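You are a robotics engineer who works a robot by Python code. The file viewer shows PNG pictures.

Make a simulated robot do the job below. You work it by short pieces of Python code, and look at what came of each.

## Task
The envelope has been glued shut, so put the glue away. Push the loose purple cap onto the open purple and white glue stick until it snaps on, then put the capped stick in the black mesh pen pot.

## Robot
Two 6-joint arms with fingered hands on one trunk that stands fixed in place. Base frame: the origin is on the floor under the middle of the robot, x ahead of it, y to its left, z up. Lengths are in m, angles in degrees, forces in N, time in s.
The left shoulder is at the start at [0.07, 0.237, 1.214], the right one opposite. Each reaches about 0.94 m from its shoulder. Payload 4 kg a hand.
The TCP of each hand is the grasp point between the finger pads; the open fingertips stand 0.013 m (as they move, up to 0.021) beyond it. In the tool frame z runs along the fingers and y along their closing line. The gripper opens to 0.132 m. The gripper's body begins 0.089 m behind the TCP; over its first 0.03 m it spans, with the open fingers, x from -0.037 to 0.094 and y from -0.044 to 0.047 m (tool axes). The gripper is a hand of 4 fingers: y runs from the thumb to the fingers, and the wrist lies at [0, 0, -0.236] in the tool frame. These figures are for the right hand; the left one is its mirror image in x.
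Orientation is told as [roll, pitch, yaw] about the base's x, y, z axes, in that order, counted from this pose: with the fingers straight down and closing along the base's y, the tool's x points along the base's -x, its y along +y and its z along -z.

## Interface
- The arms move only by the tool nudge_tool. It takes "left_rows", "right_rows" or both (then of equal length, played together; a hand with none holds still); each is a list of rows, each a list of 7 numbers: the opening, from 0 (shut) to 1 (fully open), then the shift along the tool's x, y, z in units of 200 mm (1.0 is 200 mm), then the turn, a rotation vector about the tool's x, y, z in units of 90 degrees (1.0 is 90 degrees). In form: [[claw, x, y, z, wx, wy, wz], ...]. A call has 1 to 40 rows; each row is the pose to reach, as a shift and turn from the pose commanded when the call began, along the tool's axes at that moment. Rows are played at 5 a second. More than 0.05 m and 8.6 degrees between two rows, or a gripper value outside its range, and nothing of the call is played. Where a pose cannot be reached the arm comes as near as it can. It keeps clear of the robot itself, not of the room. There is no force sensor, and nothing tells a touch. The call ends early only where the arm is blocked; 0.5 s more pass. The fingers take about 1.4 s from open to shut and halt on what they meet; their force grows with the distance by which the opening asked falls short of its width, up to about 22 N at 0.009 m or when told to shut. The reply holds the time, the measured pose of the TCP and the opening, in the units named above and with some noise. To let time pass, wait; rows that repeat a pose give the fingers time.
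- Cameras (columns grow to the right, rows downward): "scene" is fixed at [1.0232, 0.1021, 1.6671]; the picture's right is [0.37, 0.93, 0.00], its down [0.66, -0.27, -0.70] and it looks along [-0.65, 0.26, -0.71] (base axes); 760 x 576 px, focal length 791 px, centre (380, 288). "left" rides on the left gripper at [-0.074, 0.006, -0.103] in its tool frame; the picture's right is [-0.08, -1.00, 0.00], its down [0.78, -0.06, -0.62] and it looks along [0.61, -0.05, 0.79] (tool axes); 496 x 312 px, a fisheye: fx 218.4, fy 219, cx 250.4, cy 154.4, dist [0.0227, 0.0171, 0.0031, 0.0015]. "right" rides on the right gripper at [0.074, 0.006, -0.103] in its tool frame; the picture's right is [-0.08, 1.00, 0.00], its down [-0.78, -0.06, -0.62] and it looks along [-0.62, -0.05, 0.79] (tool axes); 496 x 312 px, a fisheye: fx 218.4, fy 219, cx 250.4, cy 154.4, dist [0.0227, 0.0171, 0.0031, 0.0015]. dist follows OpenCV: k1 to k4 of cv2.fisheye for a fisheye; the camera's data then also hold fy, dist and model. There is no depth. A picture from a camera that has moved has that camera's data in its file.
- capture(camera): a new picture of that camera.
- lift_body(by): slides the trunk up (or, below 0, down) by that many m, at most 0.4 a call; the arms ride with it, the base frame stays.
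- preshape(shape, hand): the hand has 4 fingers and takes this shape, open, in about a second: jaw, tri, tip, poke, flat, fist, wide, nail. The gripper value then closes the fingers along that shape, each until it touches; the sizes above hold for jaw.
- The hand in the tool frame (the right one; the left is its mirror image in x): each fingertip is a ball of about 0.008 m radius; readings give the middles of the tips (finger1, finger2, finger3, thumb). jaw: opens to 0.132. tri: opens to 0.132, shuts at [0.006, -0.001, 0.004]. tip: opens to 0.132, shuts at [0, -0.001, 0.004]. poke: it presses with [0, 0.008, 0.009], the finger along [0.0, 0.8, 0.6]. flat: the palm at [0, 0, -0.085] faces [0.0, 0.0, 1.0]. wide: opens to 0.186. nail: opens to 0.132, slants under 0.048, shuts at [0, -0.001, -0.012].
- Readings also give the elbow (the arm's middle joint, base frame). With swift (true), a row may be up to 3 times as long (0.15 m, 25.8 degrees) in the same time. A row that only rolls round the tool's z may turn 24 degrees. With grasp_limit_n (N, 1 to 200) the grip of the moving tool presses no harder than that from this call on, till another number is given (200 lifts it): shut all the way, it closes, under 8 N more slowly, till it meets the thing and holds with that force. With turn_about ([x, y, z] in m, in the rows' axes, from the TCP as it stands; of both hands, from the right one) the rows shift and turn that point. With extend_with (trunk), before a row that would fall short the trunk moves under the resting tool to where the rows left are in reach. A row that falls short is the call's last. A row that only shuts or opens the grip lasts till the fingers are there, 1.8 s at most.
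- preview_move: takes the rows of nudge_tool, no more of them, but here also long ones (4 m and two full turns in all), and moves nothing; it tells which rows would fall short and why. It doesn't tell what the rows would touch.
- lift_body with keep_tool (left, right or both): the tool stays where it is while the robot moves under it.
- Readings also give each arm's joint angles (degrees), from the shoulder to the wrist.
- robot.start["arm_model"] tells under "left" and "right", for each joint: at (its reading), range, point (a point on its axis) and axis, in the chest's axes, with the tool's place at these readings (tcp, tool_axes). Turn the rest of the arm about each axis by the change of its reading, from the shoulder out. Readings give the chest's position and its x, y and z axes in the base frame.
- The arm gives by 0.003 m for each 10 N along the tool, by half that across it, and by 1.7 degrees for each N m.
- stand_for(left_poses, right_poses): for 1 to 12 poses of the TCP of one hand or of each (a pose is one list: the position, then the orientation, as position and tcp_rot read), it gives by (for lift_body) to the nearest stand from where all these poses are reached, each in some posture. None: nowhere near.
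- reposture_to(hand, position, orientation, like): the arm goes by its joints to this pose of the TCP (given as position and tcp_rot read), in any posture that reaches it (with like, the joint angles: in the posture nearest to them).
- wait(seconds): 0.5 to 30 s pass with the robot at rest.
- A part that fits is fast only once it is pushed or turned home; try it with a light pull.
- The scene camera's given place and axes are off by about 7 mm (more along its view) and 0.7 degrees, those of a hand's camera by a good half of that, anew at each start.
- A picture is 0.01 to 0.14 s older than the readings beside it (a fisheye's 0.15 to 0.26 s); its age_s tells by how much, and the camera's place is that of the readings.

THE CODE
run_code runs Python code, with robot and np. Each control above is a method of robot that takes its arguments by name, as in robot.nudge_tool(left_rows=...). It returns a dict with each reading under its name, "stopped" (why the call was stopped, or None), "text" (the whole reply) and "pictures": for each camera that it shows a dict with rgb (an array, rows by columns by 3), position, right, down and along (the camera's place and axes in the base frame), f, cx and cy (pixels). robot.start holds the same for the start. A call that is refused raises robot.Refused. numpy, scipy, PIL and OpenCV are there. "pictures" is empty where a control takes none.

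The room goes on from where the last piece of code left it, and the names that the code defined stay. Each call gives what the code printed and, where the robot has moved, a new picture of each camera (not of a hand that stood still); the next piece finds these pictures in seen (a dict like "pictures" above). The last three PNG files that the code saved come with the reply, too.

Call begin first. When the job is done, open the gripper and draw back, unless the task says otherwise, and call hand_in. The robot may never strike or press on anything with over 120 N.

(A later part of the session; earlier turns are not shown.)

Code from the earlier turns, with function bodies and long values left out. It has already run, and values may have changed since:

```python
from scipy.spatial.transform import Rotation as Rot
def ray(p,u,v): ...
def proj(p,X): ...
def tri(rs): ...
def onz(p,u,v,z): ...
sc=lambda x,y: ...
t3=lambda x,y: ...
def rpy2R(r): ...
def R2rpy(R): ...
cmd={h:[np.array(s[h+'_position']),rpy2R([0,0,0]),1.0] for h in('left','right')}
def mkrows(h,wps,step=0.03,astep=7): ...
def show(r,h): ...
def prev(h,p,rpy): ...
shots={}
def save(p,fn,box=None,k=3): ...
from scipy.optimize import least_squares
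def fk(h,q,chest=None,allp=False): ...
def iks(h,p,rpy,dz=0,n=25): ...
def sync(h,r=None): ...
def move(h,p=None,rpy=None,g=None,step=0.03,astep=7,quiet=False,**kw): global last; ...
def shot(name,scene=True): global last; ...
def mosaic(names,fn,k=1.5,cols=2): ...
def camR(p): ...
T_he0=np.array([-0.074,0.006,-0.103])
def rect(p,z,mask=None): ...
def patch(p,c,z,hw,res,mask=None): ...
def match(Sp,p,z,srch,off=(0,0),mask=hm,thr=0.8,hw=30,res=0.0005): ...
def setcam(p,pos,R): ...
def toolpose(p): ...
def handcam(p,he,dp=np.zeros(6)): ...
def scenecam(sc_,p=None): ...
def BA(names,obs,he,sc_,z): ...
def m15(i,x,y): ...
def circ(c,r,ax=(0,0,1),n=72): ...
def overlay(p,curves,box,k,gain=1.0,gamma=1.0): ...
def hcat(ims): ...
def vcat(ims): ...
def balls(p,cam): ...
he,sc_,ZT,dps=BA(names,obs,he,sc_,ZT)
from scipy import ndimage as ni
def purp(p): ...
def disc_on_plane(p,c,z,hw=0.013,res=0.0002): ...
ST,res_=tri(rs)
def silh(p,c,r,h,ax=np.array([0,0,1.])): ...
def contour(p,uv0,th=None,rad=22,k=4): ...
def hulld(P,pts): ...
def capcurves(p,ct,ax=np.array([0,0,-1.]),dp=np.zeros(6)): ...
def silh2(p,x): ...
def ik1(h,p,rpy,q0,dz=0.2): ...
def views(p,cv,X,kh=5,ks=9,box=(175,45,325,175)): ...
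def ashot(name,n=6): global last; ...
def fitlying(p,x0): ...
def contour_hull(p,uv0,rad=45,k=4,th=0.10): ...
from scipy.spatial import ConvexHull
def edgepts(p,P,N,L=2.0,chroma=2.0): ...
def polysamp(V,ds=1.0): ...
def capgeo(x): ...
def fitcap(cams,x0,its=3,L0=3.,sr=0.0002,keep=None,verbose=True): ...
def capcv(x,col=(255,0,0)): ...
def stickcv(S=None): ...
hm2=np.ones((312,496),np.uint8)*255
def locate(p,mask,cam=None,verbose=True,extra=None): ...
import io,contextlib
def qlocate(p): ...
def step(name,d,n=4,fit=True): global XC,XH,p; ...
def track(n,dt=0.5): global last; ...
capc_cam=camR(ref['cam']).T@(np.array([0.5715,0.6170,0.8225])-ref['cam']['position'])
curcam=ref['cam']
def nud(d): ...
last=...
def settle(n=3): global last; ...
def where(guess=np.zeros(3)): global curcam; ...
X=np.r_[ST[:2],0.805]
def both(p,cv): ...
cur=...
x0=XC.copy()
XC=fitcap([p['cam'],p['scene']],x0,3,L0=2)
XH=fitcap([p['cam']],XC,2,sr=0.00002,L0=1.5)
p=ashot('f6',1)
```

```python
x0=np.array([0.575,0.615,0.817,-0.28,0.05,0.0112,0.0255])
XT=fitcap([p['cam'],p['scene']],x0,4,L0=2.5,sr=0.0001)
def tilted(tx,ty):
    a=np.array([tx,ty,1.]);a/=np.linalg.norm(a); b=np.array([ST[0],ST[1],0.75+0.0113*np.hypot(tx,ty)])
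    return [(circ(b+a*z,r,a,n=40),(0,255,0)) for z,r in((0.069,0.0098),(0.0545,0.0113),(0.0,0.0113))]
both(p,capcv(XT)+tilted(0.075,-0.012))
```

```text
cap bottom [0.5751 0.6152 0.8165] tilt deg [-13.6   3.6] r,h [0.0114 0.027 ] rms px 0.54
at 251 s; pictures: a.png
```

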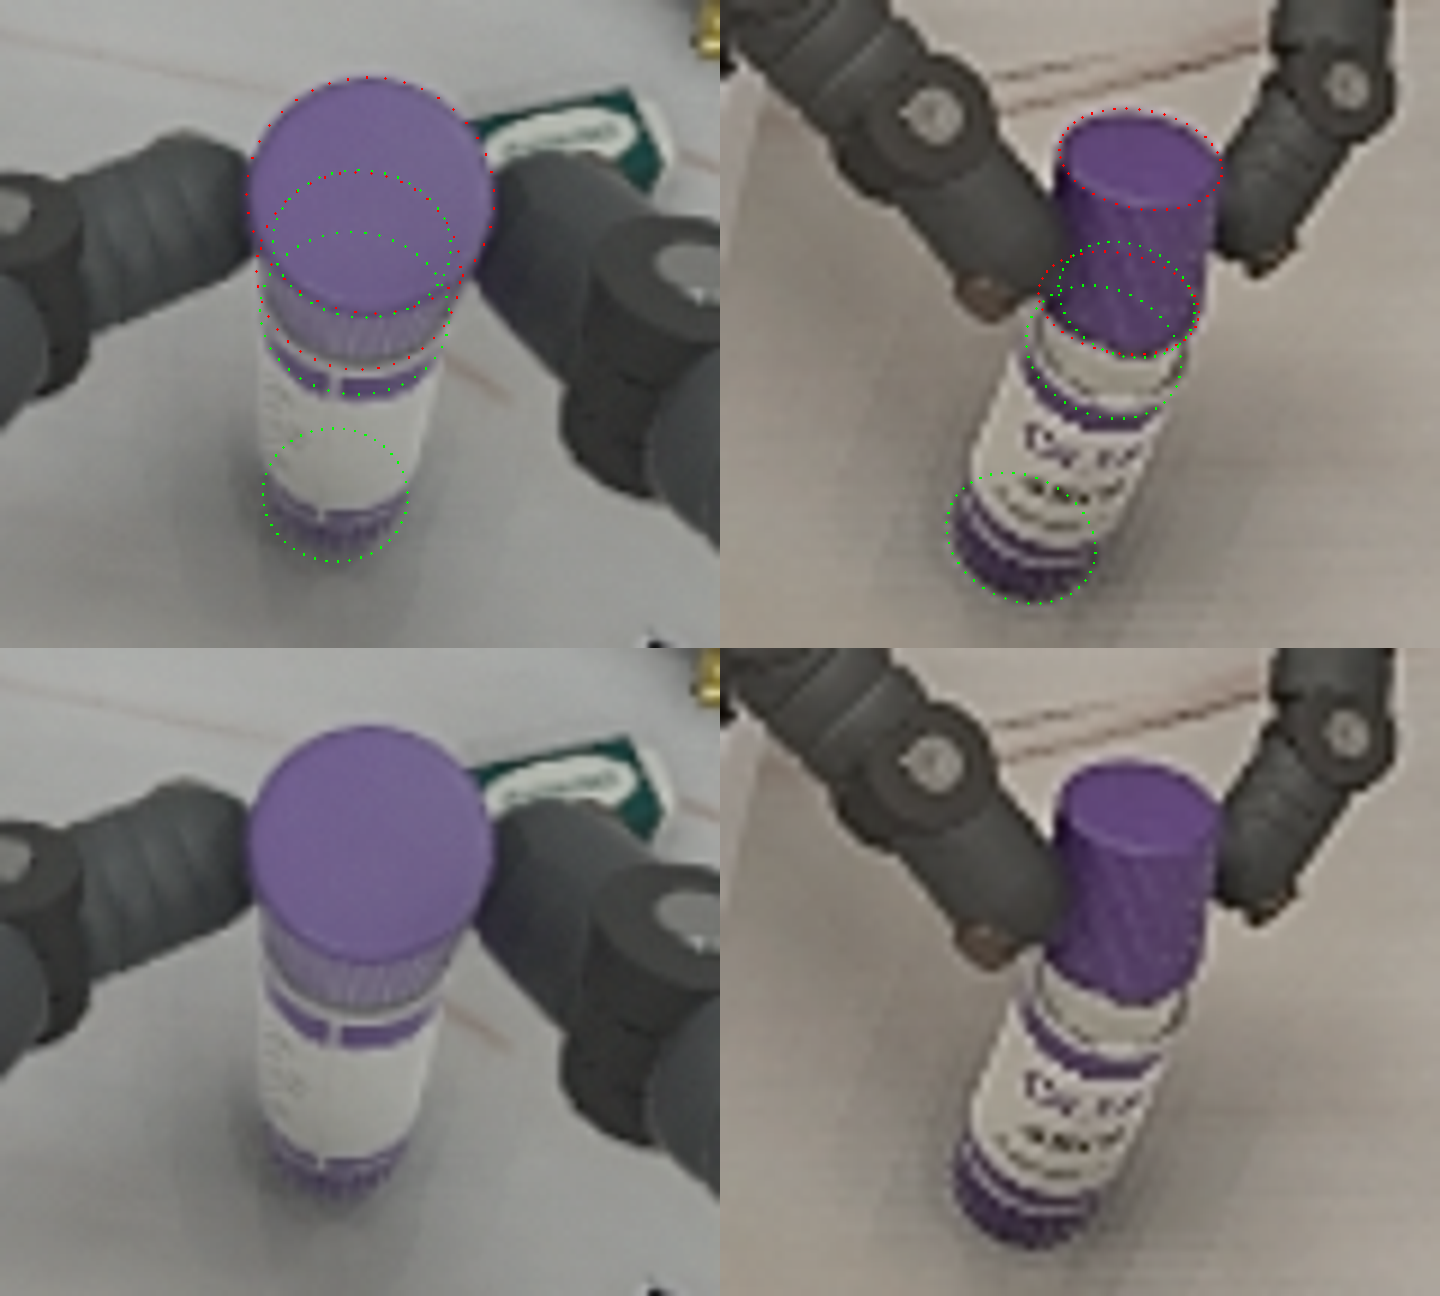

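```python
def look(name,tx=0,ty=0,x0=None):
    global p,XT
    p=ashot(name,1); qlocate(p)
    XT=fitcap([p['cam'],p['scene']],XT if x0 is None else x0,4,L0=2.5,sr=0.0001)
    both(p,capcv(XT)+tilted(tx,ty)); print('where',where().round(2),last['left_fingertips'][1],last['left_fingertips'][3])
for i in range(2):
    nud([0,0,1]); print(settle(1).round(2))
x0=XT.copy();x0[2]+=0.002
look('f7',x0=x0)
```

```text
[ 0.42 -0.07 -1.08]
[ 1.14  0.18 -0.9 ]
f7 tcp [0.5683 0.6179 0.8345] rpy [  0.97 -64.24 -13.26] sd [0.0001 0.0003 0.001 ] cmd [0.5657 0.6168 0.8351] [  1.2  -64.44 -13.08] w 0.0214 time 253.6
15 landmarks; shift [-0.2555 -0.6942 -0.159 ] rot [-0.0239 -0.0466 -0.0139] rms 0.17273647521440552
cap bottom [0.5742 0.6158 0.8175] tilt deg [-9.1  3.2] r,h [0.0113 0.0267] rms px 0.39
where [ 0.74  0.66 -0.83] [-0.0002, 0.0187, 0.0049] [-0.0003, -0.0185, 0.0035]
at 254 s; pictures: scene, a.png
```

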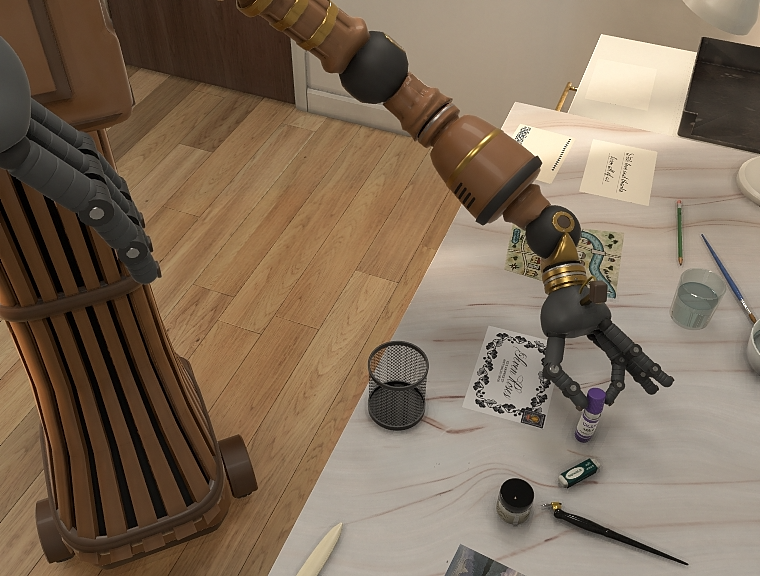

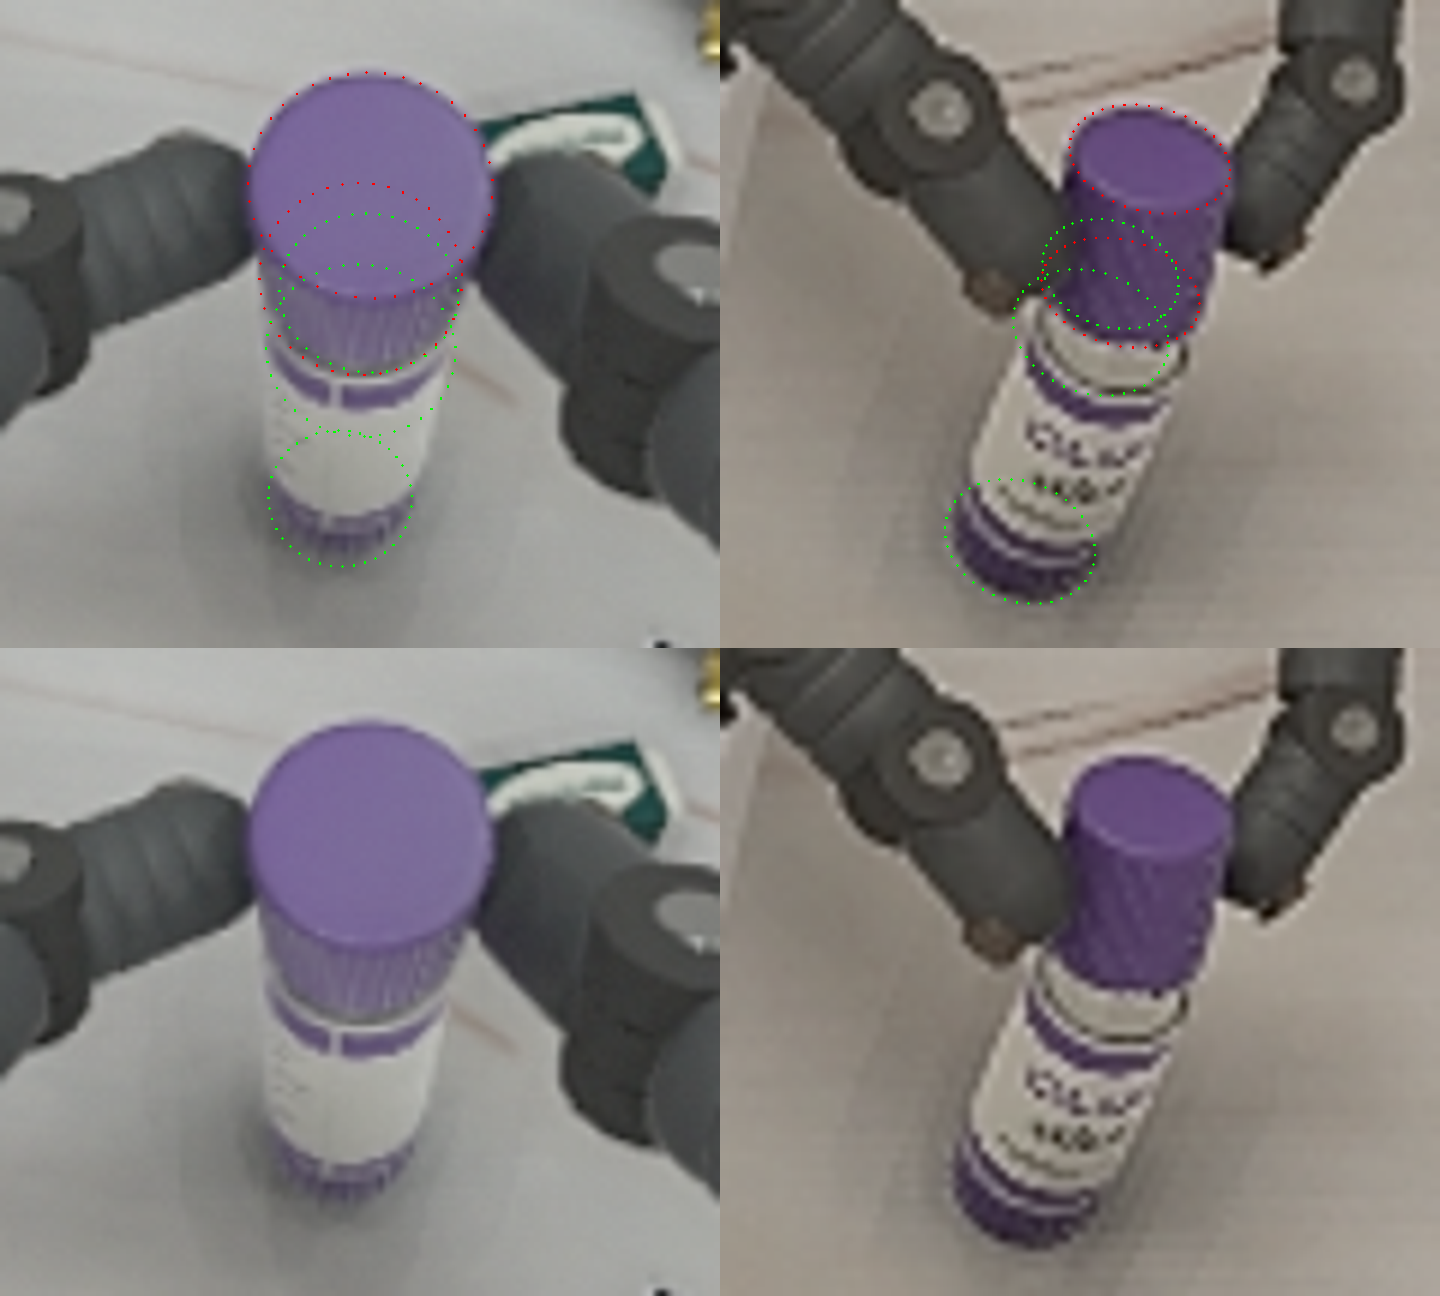

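```python
for i in range(2):
    nud([-0.2,0,1]); print(settle(1).round(2))
x0=XT.copy();x0[2]+=0.001; x0[3]=-0.1; x0[0]-=0.001
look('f8',x0=x0)
```

```text
[0.41 0.43 0.18]
[ 1.11 -0.41  1.63]
f8 tcp [0.5691 0.6175 0.8374] rpy [  0.88 -64.25 -13.27] sd [0.0005 0.0005 0.0003] cmd [0.5653 0.6168 0.8371] [  1.2  -64.44 -13.08] w 0.0214 time 256.7
14 landmarks; shift [-0.2757 -1.2773 -0.026 ] rot [-0.0631 -0.1288 -0.1158] rms 0.11845729588808773
cap bottom [0.5736 0.6148 0.8213] tilt deg [-3.8  2.4] r,h [0.0112 0.0264] rms px 0.38
where [ 1.38 -0.79  2.18] [-0.0002, 0.0187, 0.0049] [-0.0003, -0.0185, 0.0035]
at 257 s; pictures: scene, left, a.png
```

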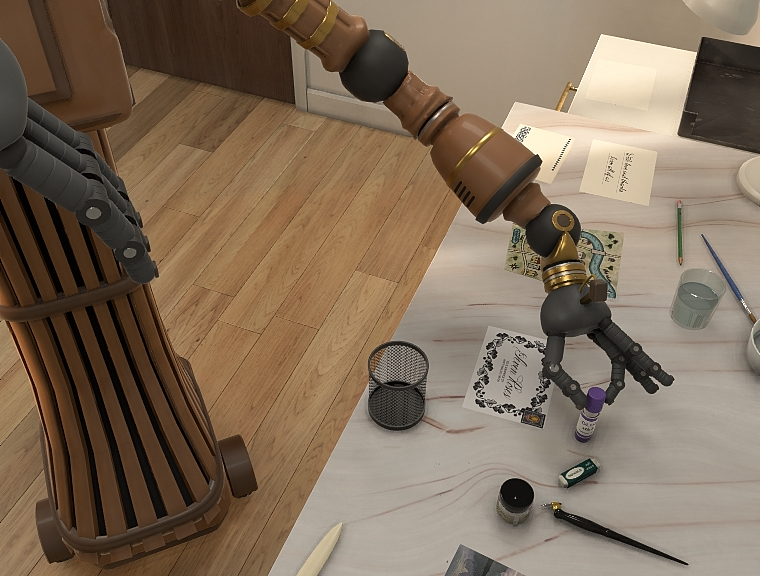

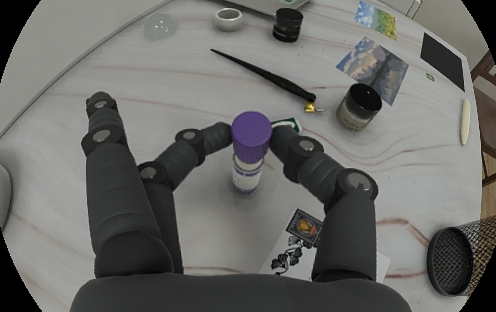

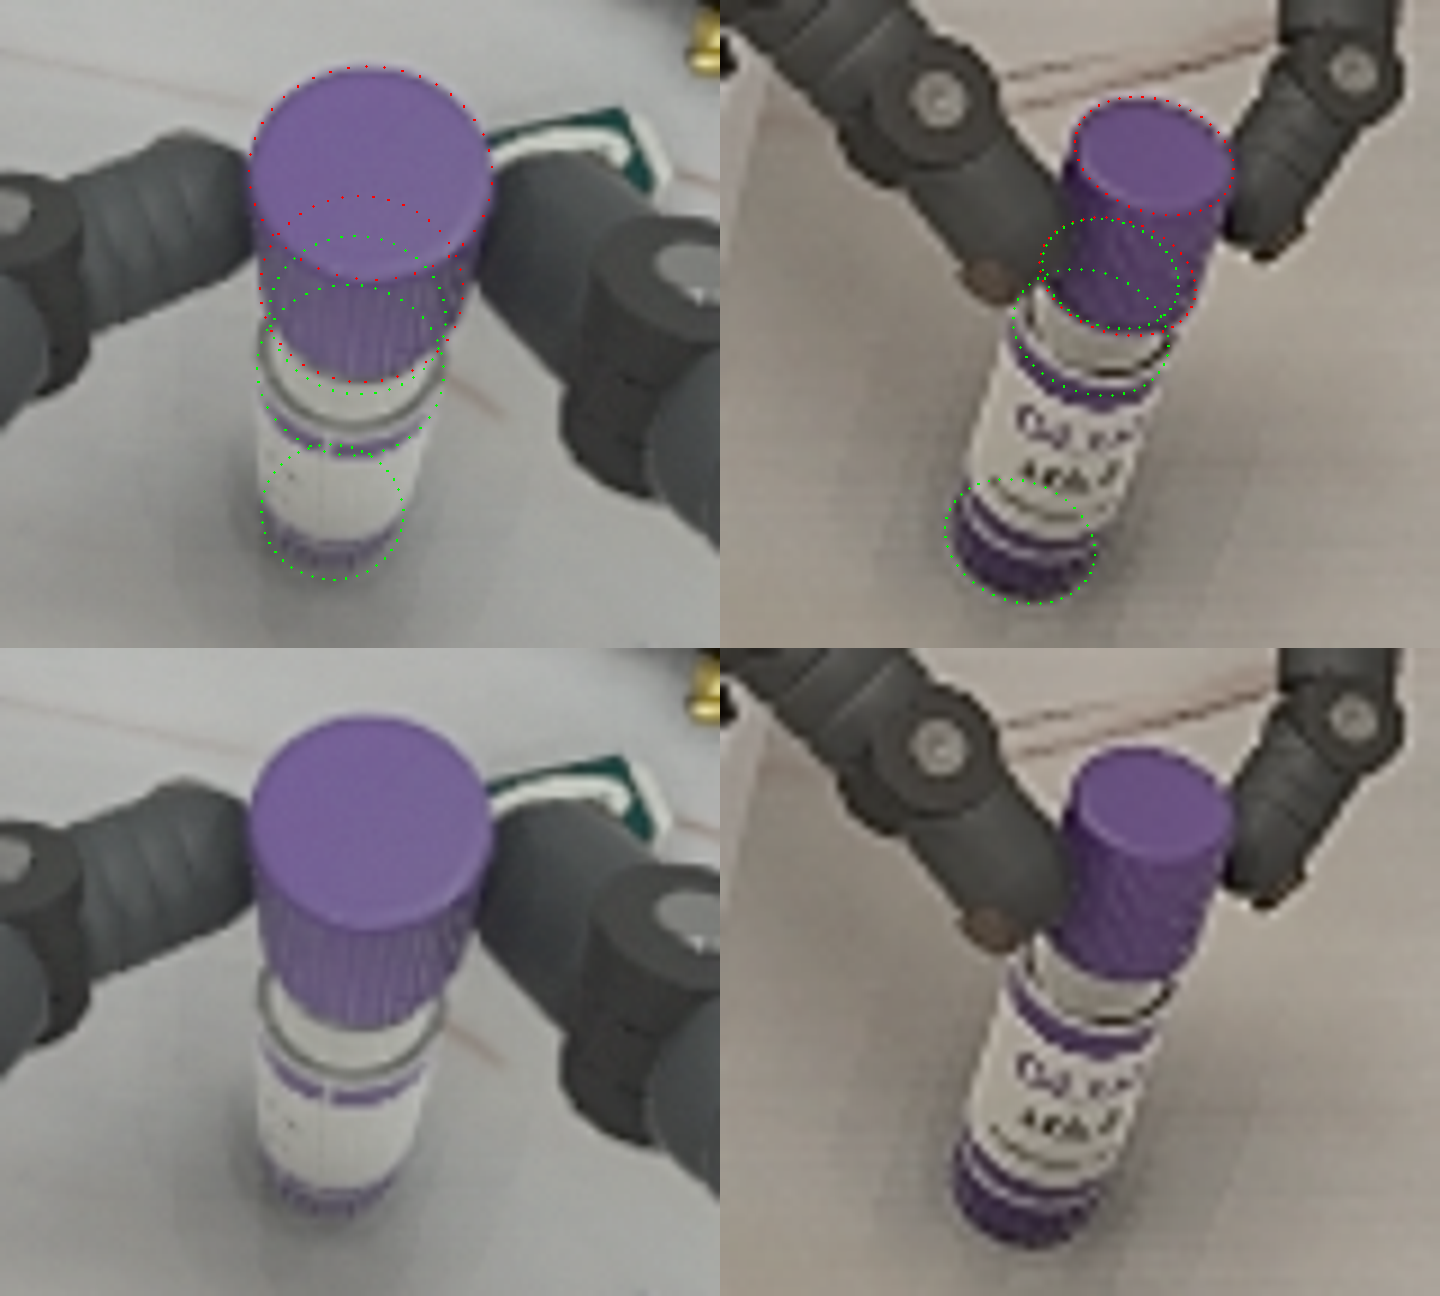

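```python
Sref=shots['f4']['scene']
def gray(p): return p['rgb'].astype(float).mean(2)
pu,pv=np.meshgrid(np.arange(580,594.1,.5),np.arange(419,429.1,.5))
def stickshift(S):
    A=ni.map_coordinates(ni.gaussian_filter(gray(Sref),.6),[pv,pu],order=3); G=ni.gaussian_filter(gray(S),.6)[400:450,560:615]
    def f(x):
        B=ni.map_coordinates(G,[pv+x[1]-400,pu+x[0]-560],order=3); return ((B-B.mean())/B.std()-(A-A.mean())/A.std()).ravel()
    r=min((least_squares(f,x0,diff_step=None) for x0 in([0.01,0.01],[1.2,1.6],[-1.2,-1.2])),key=lambda r:r.cost)
    c=onz(S,587,424,0.797); d=onz(S,587+r.x[0],424+r.x[1],0.797)-c
    return d[:2]*1000*0.069/0.047
for k in('f1','f3','f6','f7','f8'): print(k,stickshift(shots[k]['scene']).round(2))
def state(name=None,guess=np.zeros(3),wait=True):
    global p,XT,last,curcam
    if wait: last=robot.wait(seconds=0.5)
    q=dict(robot.capture(camera='left')['pictures']['left']); S=scenecam(sc_,dict(robot.capture(camera='scene')['pictures']['scene']))
    c=handcam(q,he); c['position']=c['position']+[-0.0005,-0.0008,-0.0001]
    with contextlib.redirect_stdout(io.StringIO()): c=locate(None,hm2,cam=c)
    c0=p['cam']; x0=XT.copy(); dR=camR(c)@camR(c0).T
    x0[:3]=c['position']+dR@(XT[:3]-c0['position']); a=dR@capgeo(XT)[1]; x0[3:5]=a[:2]/a[2]
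    q['cam']=c;q['scene']=S;p=q
    XT=fitcap([c,S],x0,2,L0=2,sr=0.0001,verbose=False); ss=stickshift(S)
    rel=(XT[:3]-[ST[0],ST[1],0.8188])*1000
    print('t %.1f cap'%last['time'],rel.round(2),'tilt',np.degrees(XT[3:5]).round(1),'h %.1f'%(XT[6]*1000),'stick',ss.round(2))
    if name: shots[name]=q
    return rel,ss
def turn(rv_deg,about,d=np.zeros(3),astep=1.5):
    # about: world point; uses the measured tool origin for the lever
    t=p['cam']['position']-cmd['left'][1]@(T_he0+he[:3]); dR=Rot.from_rotvec(np.radians(rv_deg)).as_matrix()
    move('left',cmd['left'][0]+(about+dR@(t-about)-t)+np.array(d)/1000,dR@cmd['left'][1],step=0.0015,astep=astep,quiet=True)
state()
move('left',cmd['left'][0]+[0,0,0.003],step=0.0015,quiet=True); state()
a=capgeo(XT)[1]; u=np.array([np.cos(np.radians(168)),np.sin(np.radians(168)),0]); at=np.array([0,0,np.cos(np.radians(11))])+u*np.sin(np.radians(11))
rv=np.cross(a,at); rv=rv/np.linalg.norm(rv)*np.degrees(np.arcsin(np.linalg.norm(rv))); print(rv)
turn(rv,XT[:3].copy(),[-2,0.5,0]); state(); state(); state('g1')
both(p,capcv(XT)+tilted(0,0))
```

```text
f1 [0.01 0.02]
f3 [0. 0.]
f6 [ 4.98 -1.41]
f7 [ 4.27 -0.  ]
f8 [0.1 0. ]
t 257.2 cap [ 1.38 -0.26  2.65] tilt [-4.6  2.7] h 25.9 stick [ 0.09 -0.  ]
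t 259.0 cap [1.28 0.16 4.59] tilt [-5.1  3.2] h 27.5 stick [0.09 0.01]
[ 0.8688 -5.7057  0.3958]
t 260.6 cap [ 0.17 -0.07  3.  ] tilt [-11.7   2.2] h 27.7 stick [0.11 0.03]
t 261.1 cap [-0.33  1.16  2.31] tilt [-12.7   2.1] h 29.3 stick [0.11 0.03]
t 261.6 cap [ 0.75 -0.63  3.5 ] tilt [-10.9   2. ] h 26.9 stick [0.1  0.02]
at 262 s; pictures: scene, left, a.png
```

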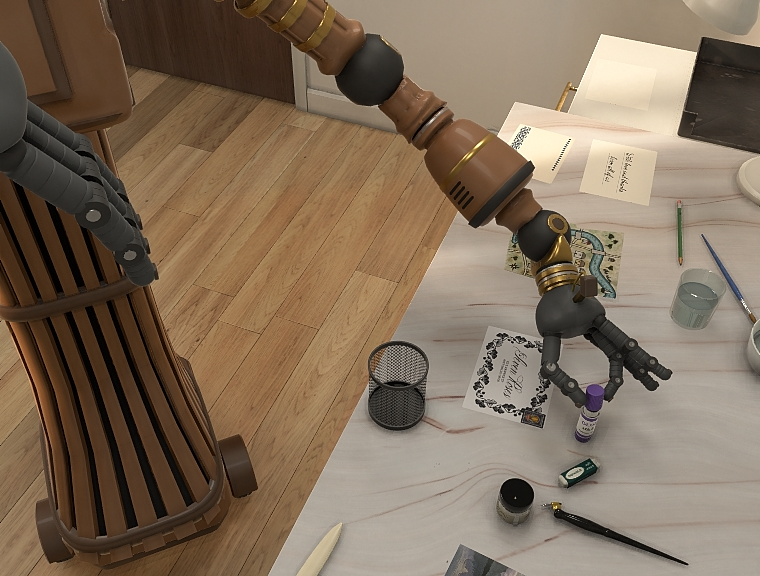

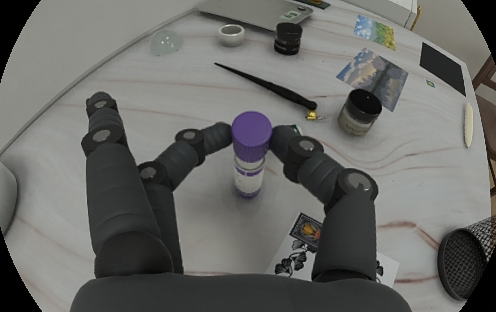

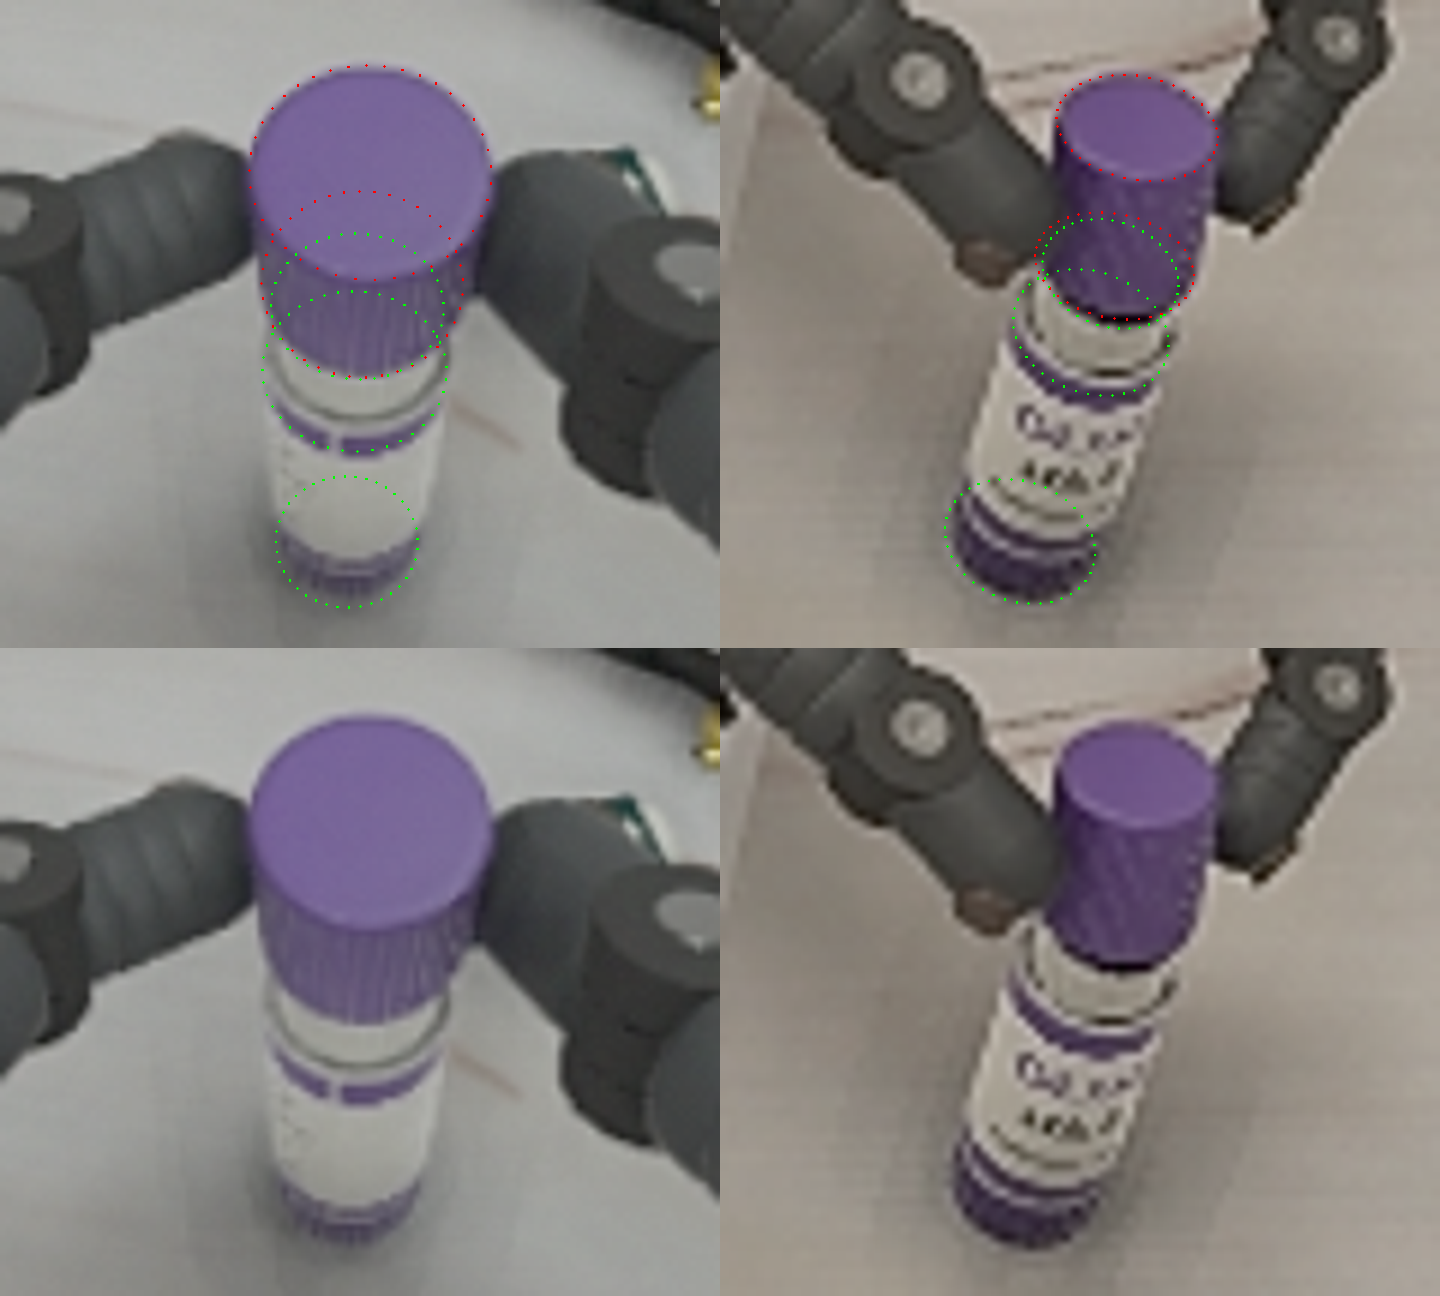

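```python
def fitcap2(cams,x0,r0=0.0114,h0=0.0258,sr=1e-5,sh=1e-5,its=2,L0=2.):
    x=np.array(x0,float)
    for it in range(its):
        b,a,r,h=capgeo(x); E=[]
        for j,c in enumerate(cams):
            S=silh(c,b,r,h,a); P,N=polysamp(S[ConvexHull(S).vertices]); L=L0 if it==0 else 1.3
            e1=edgepts(c,P,N,L)
            T=proj(c,circ(b+a*h,r,a,48))[:-1]; P,N=polysamp(T); m=hulld(S,P)<-1.5
            E.append((e1,edgepts(c,P[m],N[m],L)))
        def f(x):
            b,a,r,h=capgeo(x); o=[]
            for c,(e1,e2) in zip(cams,E): o+=[hulld(silh(c,b,r,h,a),e1)/0.3,hulld(proj(c,circ(b+a*h,r,a,48)),e2)/0.3]
            return np.concatenate(o)
        r_=least_squares(lambda y:f(np.r_[y,r0,h0]),x[:5],x_scale=[.001,.001,.001,.05,.05],loss='soft_l1'); x=np.r_[r_.x,r0,h0]
    return x,0.3*np.std(r_.fun)
fmt=lambda x:(((x[:3]-[ST[0],ST[1],0.8188])*1000).round(2),np.degrees(x[3:5]).round(1))
for i in range(5):
    state()
    for cams in ([p['cam']],[p['scene']],[p['cam'],p['scene']]):
        x,e=fitcap2(cams,XT); print('     ',len(cams),*fmt(x),round(e,2))
```

```text
t 262.1 cap [ 0.08 -0.42  2.97] tilt [-11.5   2.1] h 27.6 stick [0.1  0.02]
      1 [ 0.05 -0.5   3.28] [-9.9  1.8] 0.28
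      1 [ 13.66 -15.28  27.78] [-14.1   4.7] 0.47
      2 [-0.49 -0.36  4.28] [-10.3   2. ] 0.39
t 262.7 cap [-0.22 -0.15  2.81] tilt [-11.8   2.1] h 27.9 stick [0.11 0.02]
      1 [-0.39 -0.21  3.44] [-10.    1.8] 0.29
      1 [ 16.89 -19.8   35.23] [-12.7   5.5] 0.5
      2 [-0.99 -0.07  4.5 ] [-10.4   2. ] 0.4
t 263.2 cap [-0.16  0.01  2.82] tilt [-11.8   2.3] h 28.0 stick [0.11 0.01]
      1 [-0.1  -0.02  3.17] [-10.    1.9] 0.28
      1 [ 15.39 -18.29  32.95] [-12.5   5.5] 0.5
      2 [-0.92  0.15  4.57] [-10.5   2.1] 0.39
t 263.7 cap [0.36 0.31 2.55] tilt [-11.6   2.1] h 27.9 stick [0.1  0.02]
      1 [0.22 0.31 3.18] [-9.9  1.7] 0.28
      1 [ 13.77 -15.1   27.94] [-14.    4.6] 0.5
      2 [-0.42  0.42  4.27] [-10.3   1.9] 0.37
t 264.2 cap [ 0.22 -0.63  2.95] tilt [-11.6   2. ] h 27.7 stick [0.1  0.02]
      1 [-0.03 -0.73  3.56] [-9.8  1.8] 0.31
      1 [ 12.93 -14.16  26.16] [-14.1   4.7] 0.47
      2 [-0.41 -0.59  4.33] [-10.3   1.9] 0.45
at 264 s; pictures: scene
```

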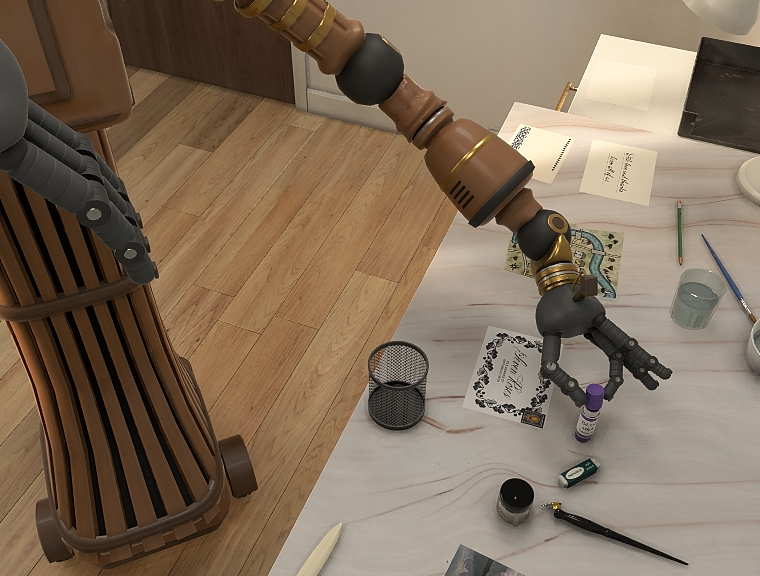

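```python
def state(name=None,wait=True):
    global p,XT,last
    if wait: last=robot.wait(seconds=0.5)
    q=dict(robot.capture(camera='left')['pictures']['left']); S=scenecam(sc_,dict(robot.capture(camera='scene')['pictures']['scene']))
    c=handcam(q,he); c['position']=c['position']+[-0.0005,-0.0008,-0.0001]
    with contextlib.redirect_stdout(io.StringIO()): c=locate(None,hm2,cam=c)
    c0=p['cam']; x0=XT.copy(); dR=camR(c)@camR(c0).T
    x0[:3]=c['position']+dR@(XT[:3]-c0['position']); a=dR@capgeo(XT)[1]; x0[3:5]=a[:2]/a[2]
    q['cam']=c;q['scene']=S;p=q
    XT,e=fitcap2([c],x0,r0=0.01135,h0=0.0256,its=3); ss=stickshift(S)-[0.1,0.02]
    rel,tl=fmt(XT)
    print('t %.1f cap'%last['time'],rel,'tilt',tl,'e %.2f'%e,'stick',ss.round(2))
    if name: shots[name]=q
    return rel,tl,ss
def go(d): move('left',cmd['left'][0]+np.array(d)/1000,step=0.001,quiet=True)
rel,tl0,ss=state()
for i in range(12):
    e=np.array([-1.2,0.25])-rel[:2]
    if rel[2]<0.7 and np.hypot(*e)<0.8: break
    dz=-0.7 if (np.hypot(*e)<0.7 and rel[2]>0.7) else 0
    go(np.r_[np.clip(0.45*e,-.6,.6),dz]); rel,tl,ss=state()
    if np.abs(tl-tl0).max()>1.5 or np.hypot(*ss)>0.5: print('touch'); break
both(p,capcv(XT)+tilted(0,0))
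```

```text
t 264.7 cap [-0.23  0.74  4.11] tilt [-9.9  1.8] e 0.30 stick [0.   0.01]
t 265.8 cap [-1.25 -0.01  4.35] tilt [-10.    1.8] e 0.30 stick [0.01 0.  ]
t 267.0 cap [-2.74  0.59  4.65] tilt [-9.7  1.8] e 0.31 stick [0.   0.01]
t 268.2 cap [-0.69 -0.63  4.51] tilt [-9.9  1.7] e 0.30 stick [ 0. -0.]
t 269.0 cap [ 0.63 -1.4   3.77] tilt [-9.9  1.7] e 0.30 stick [-0.01  0.01]
t 270.5 cap [-0.85 -0.08  4.32] tilt [-9.9  1.8] e 0.30 stick [0. 0.]
t 271.8 cap [-2.19  1.79  3.75] tilt [-9.8  1.6] e 0.34 stick [0.02 0.01]
t 273.0 cap [-0.28 -0.13  2.82] tilt [-9.9  1.6] e 0.30 stick [ 0. -0.]
t 273.9 cap [-0.31 -0.86  2.71] tilt [-9.8  1.6] e 0.28 stick [0. 0.]
t 275.4 cap [-2.23 -0.42  3.45] tilt [-9.5  1.9] e 0.34 stick [0.   0.01]
t 276.5 cap [-1.06  0.4   3.1 ] tilt [-10.    1.9] e 0.31 stick [0.   0.01]
t 277.6 cap [-0.32 -0.15  2.51] tilt [-9.8  1.8] e 0.31 stick [ 0.01 -0.  ]
t 278.6 cap [-1.86  1.26  1.83] tilt [-9.7  1.8] e 0.32 stick [0.01 0.  ]
at 279 s; pictures: scene, a.png
```

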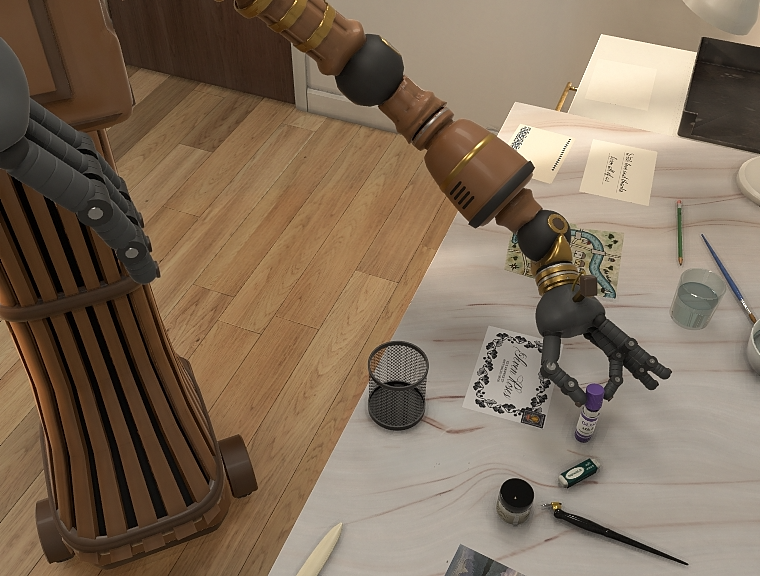

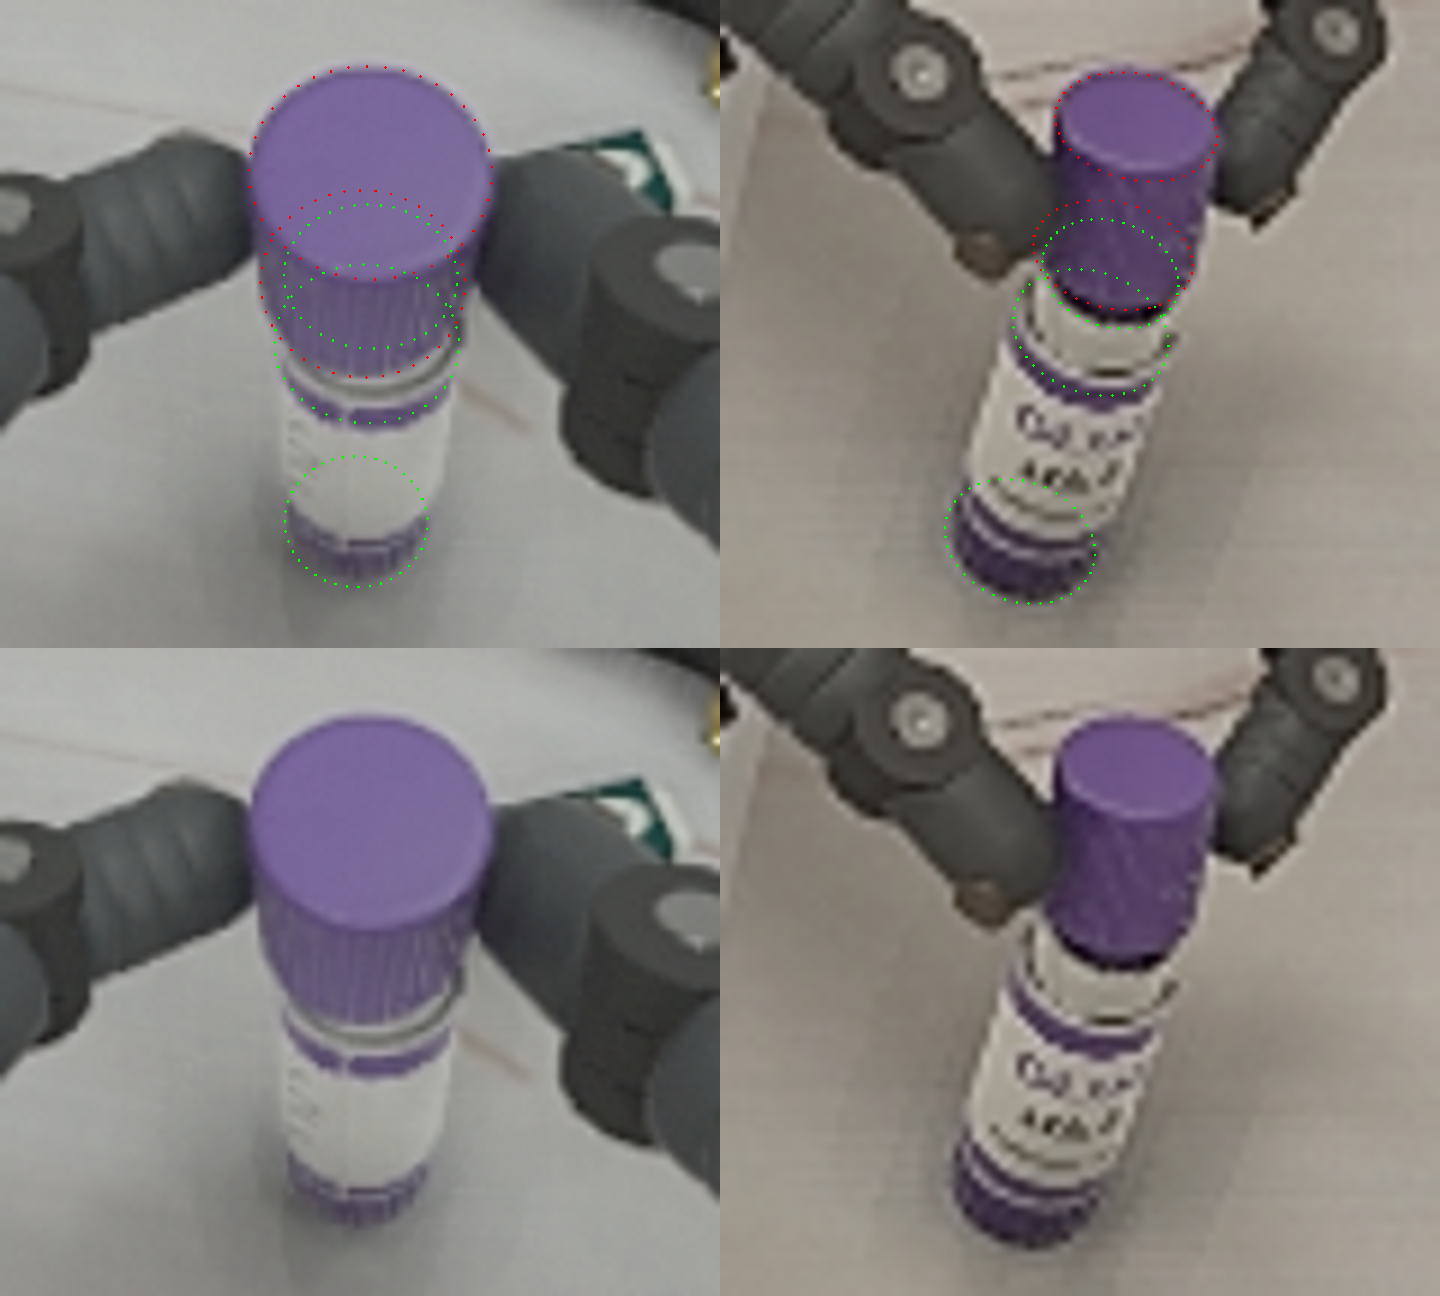

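```python
def avg(n):
    o=[state() for i in range(n)]; return [np.mean([x[i] for x in o],0) for i in range(3)]
rel,tl,ss=avg(3)
go([-0.4+0.3*(-1.4-rel[0]),0.3*(0.3-rel[1]),-0.8]); rel,tl,ss=avg(2)
for i in range(3):
    if rel[2]<0.3 or np.abs(tl-tl0).max()>1.5 or np.hypot(*ss)>0.5: break
    go([0,0,-0.7]); rel,tl,ss=avg(2)
both(p,capcv(XT)+tilted(0,0))
```

```text
t 279.1 cap [-2.47  1.31  1.89] tilt [-8.9  2. ] e 0.41 stick [0.02 0.01]
t 279.6 cap [-1.76  0.25  2.42] tilt [-9.8  1.8] e 0.34 stick [0.01 0.01]
t 280.2 cap [-1.59  2.02  1.77] tilt [-9.8  1.5] e 0.32 stick [ 0.01 -0.  ]
t 281.4 cap [-2.08  0.48  1.41] tilt [-9.7  2. ] e 0.37 stick [ 0.01 -0.  ]
t 281.9 cap [-1.71  0.46  1.32] tilt [-9.9  1.9] e 0.34 stick [ 0. -0.]
t 283.2 cap [-2.74  1.87  0.84] tilt [-8.4  1.9] e 0.36 stick [0.01 0.  ]
t 283.7 cap [-4.82  2.23  2.36] tilt [-6.2  1.8] e 0.41 stick [0.02 0.01]
at 284 s; pictures: scene, a.png
```

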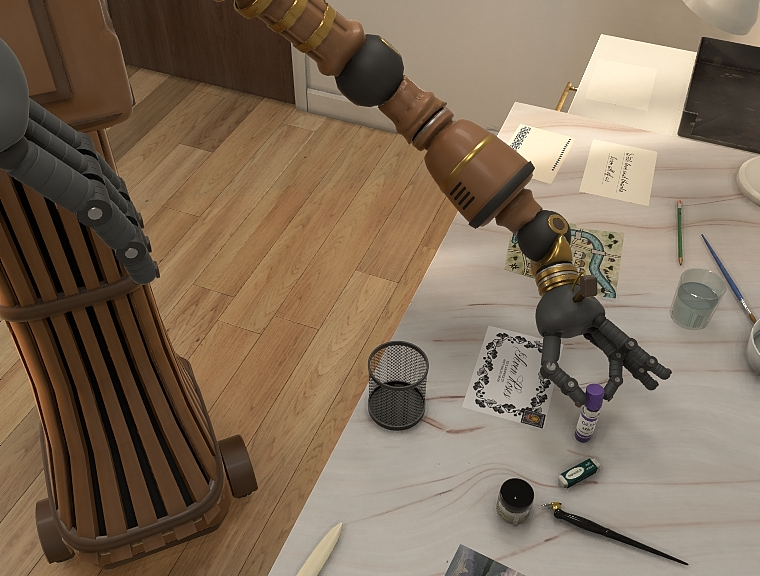

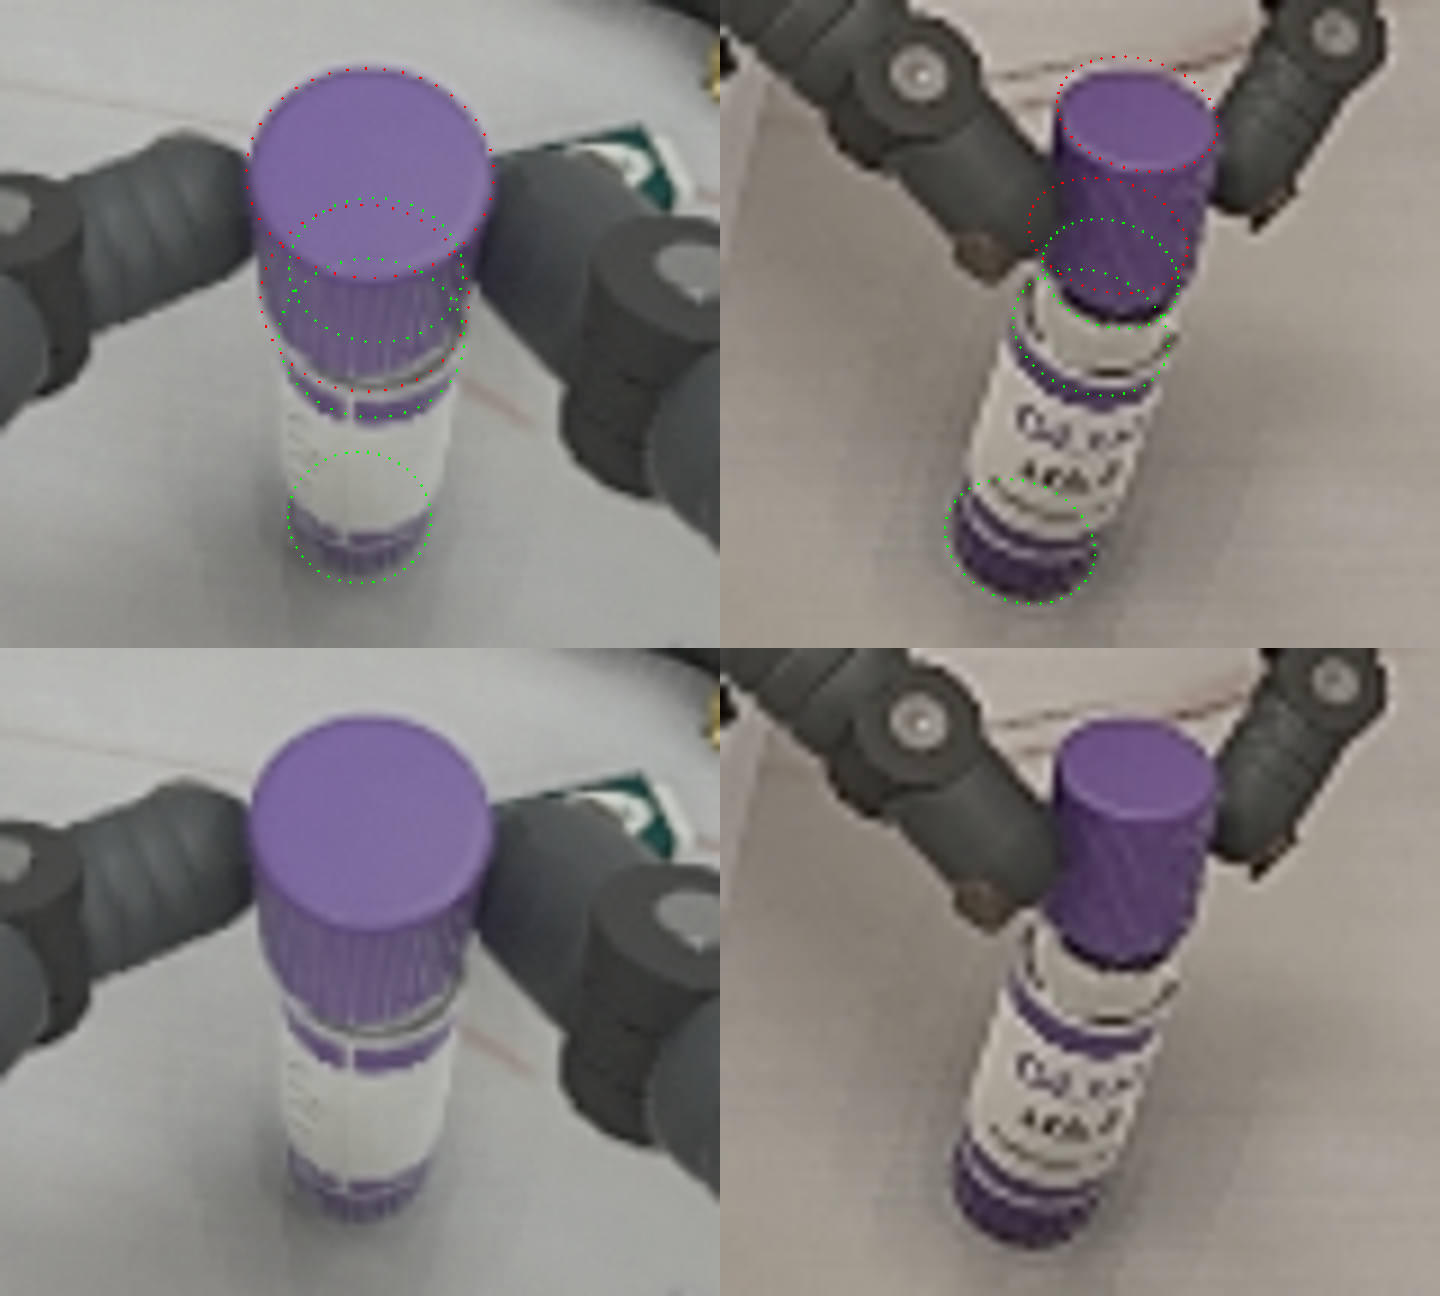

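```python
g1=shots['g1']; xg,e=fitcap2([g1['cam']],np.r_[ST[0]+0.0003,ST[1]-0.0005,0.8225,-0.18,0.03,0.0113,0.0256],r0=0.0113,h0=0.0256,its=3); print(fmt(xg),e)
cR=camR(g1['cam']); CB=cR.T@(xg[:3]-g1['cam']['position']); CA=cR.T@capgeo(xg)[1]
def toprow(q):
    g=q['rgb'][140:156,248:256].astype(float).mean((1,2)); d=-np.diff(g); i=d.argmax(); w=np.clip(d[max(i-1,0):i+2],0,None)
    return 140.5+(np.arange(max(i-1,0),max(i-1,0)+len(w))*w).sum()/w.sum()
for k in('f4','f8','g1','f7','f6'): print(k,toprow(shots[k]))
TR0=toprow(g1)
def state(name=None,wait=True):
    global p,XT,last
    if wait: last=robot.wait(seconds=0.5)
    q=dict(robot.capture(camera='left')['pictures']['left']); S=scenecam(sc_,dict(robot.capture(camera='scene')['pictures']['scene']))
    c=handcam(q,he); c['position']=c['position']+[-0.0005,-0.0008,-0.0001]
    with contextlib.redirect_stdout(io.StringIO()): c=locate(None,hm2,cam=c)
    a=camR(c)@CA; XT=np.r_[c['position']+camR(c)@CB,a[:2]/a[2],0.0113,0.0256]
    q['cam']=c;q['scene']=S;p=q; ss=stickshift(S)-[0.1,0.02]; rel,tl=fmt(XT); piv=-(toprow(q)-TR0)/0.65
    print('t %.1f cap'%last['time'],rel,'tilt',tl,'pivot %.1f'%piv,'stick',ss.round(2))
    if name: shots[name]=q
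    return rel,piv,ss
rel,piv,ss=avg(4)
both(p,capcv(XT)+tilted(0,0))
```

```text
(array([ 0.22, -0.54,  4.49]), array([-9.8,  1.8])) 0.3049761398041873
f4 143.9815668202765
f8 146.1888260254597
g1 146.08704453441297
f7 148.92807625649914
f6 151.0099715099715
t 284.2 cap [-2.56  1.59  1.2 ] tilt [-9.8  1.8] pivot -0.1 stick [-0.    0.01]
t 284.8 cap [-2.17  1.78  1.03] tilt [-9.8  1.8] pivot -0.0 stick [ 0.1  -0.03]
t 285.3 cap [-2.66  0.32  1.94] tilt [-9.8  1.8] pivot -0.0 stick [ 0.01 -0.  ]
t 285.8 cap [-3.02  2.1   1.3 ] tilt [-9.8  1.8] pivot -0.1 stick [ 0. -0.]
at 286 s; pictures: scene, a.png
```

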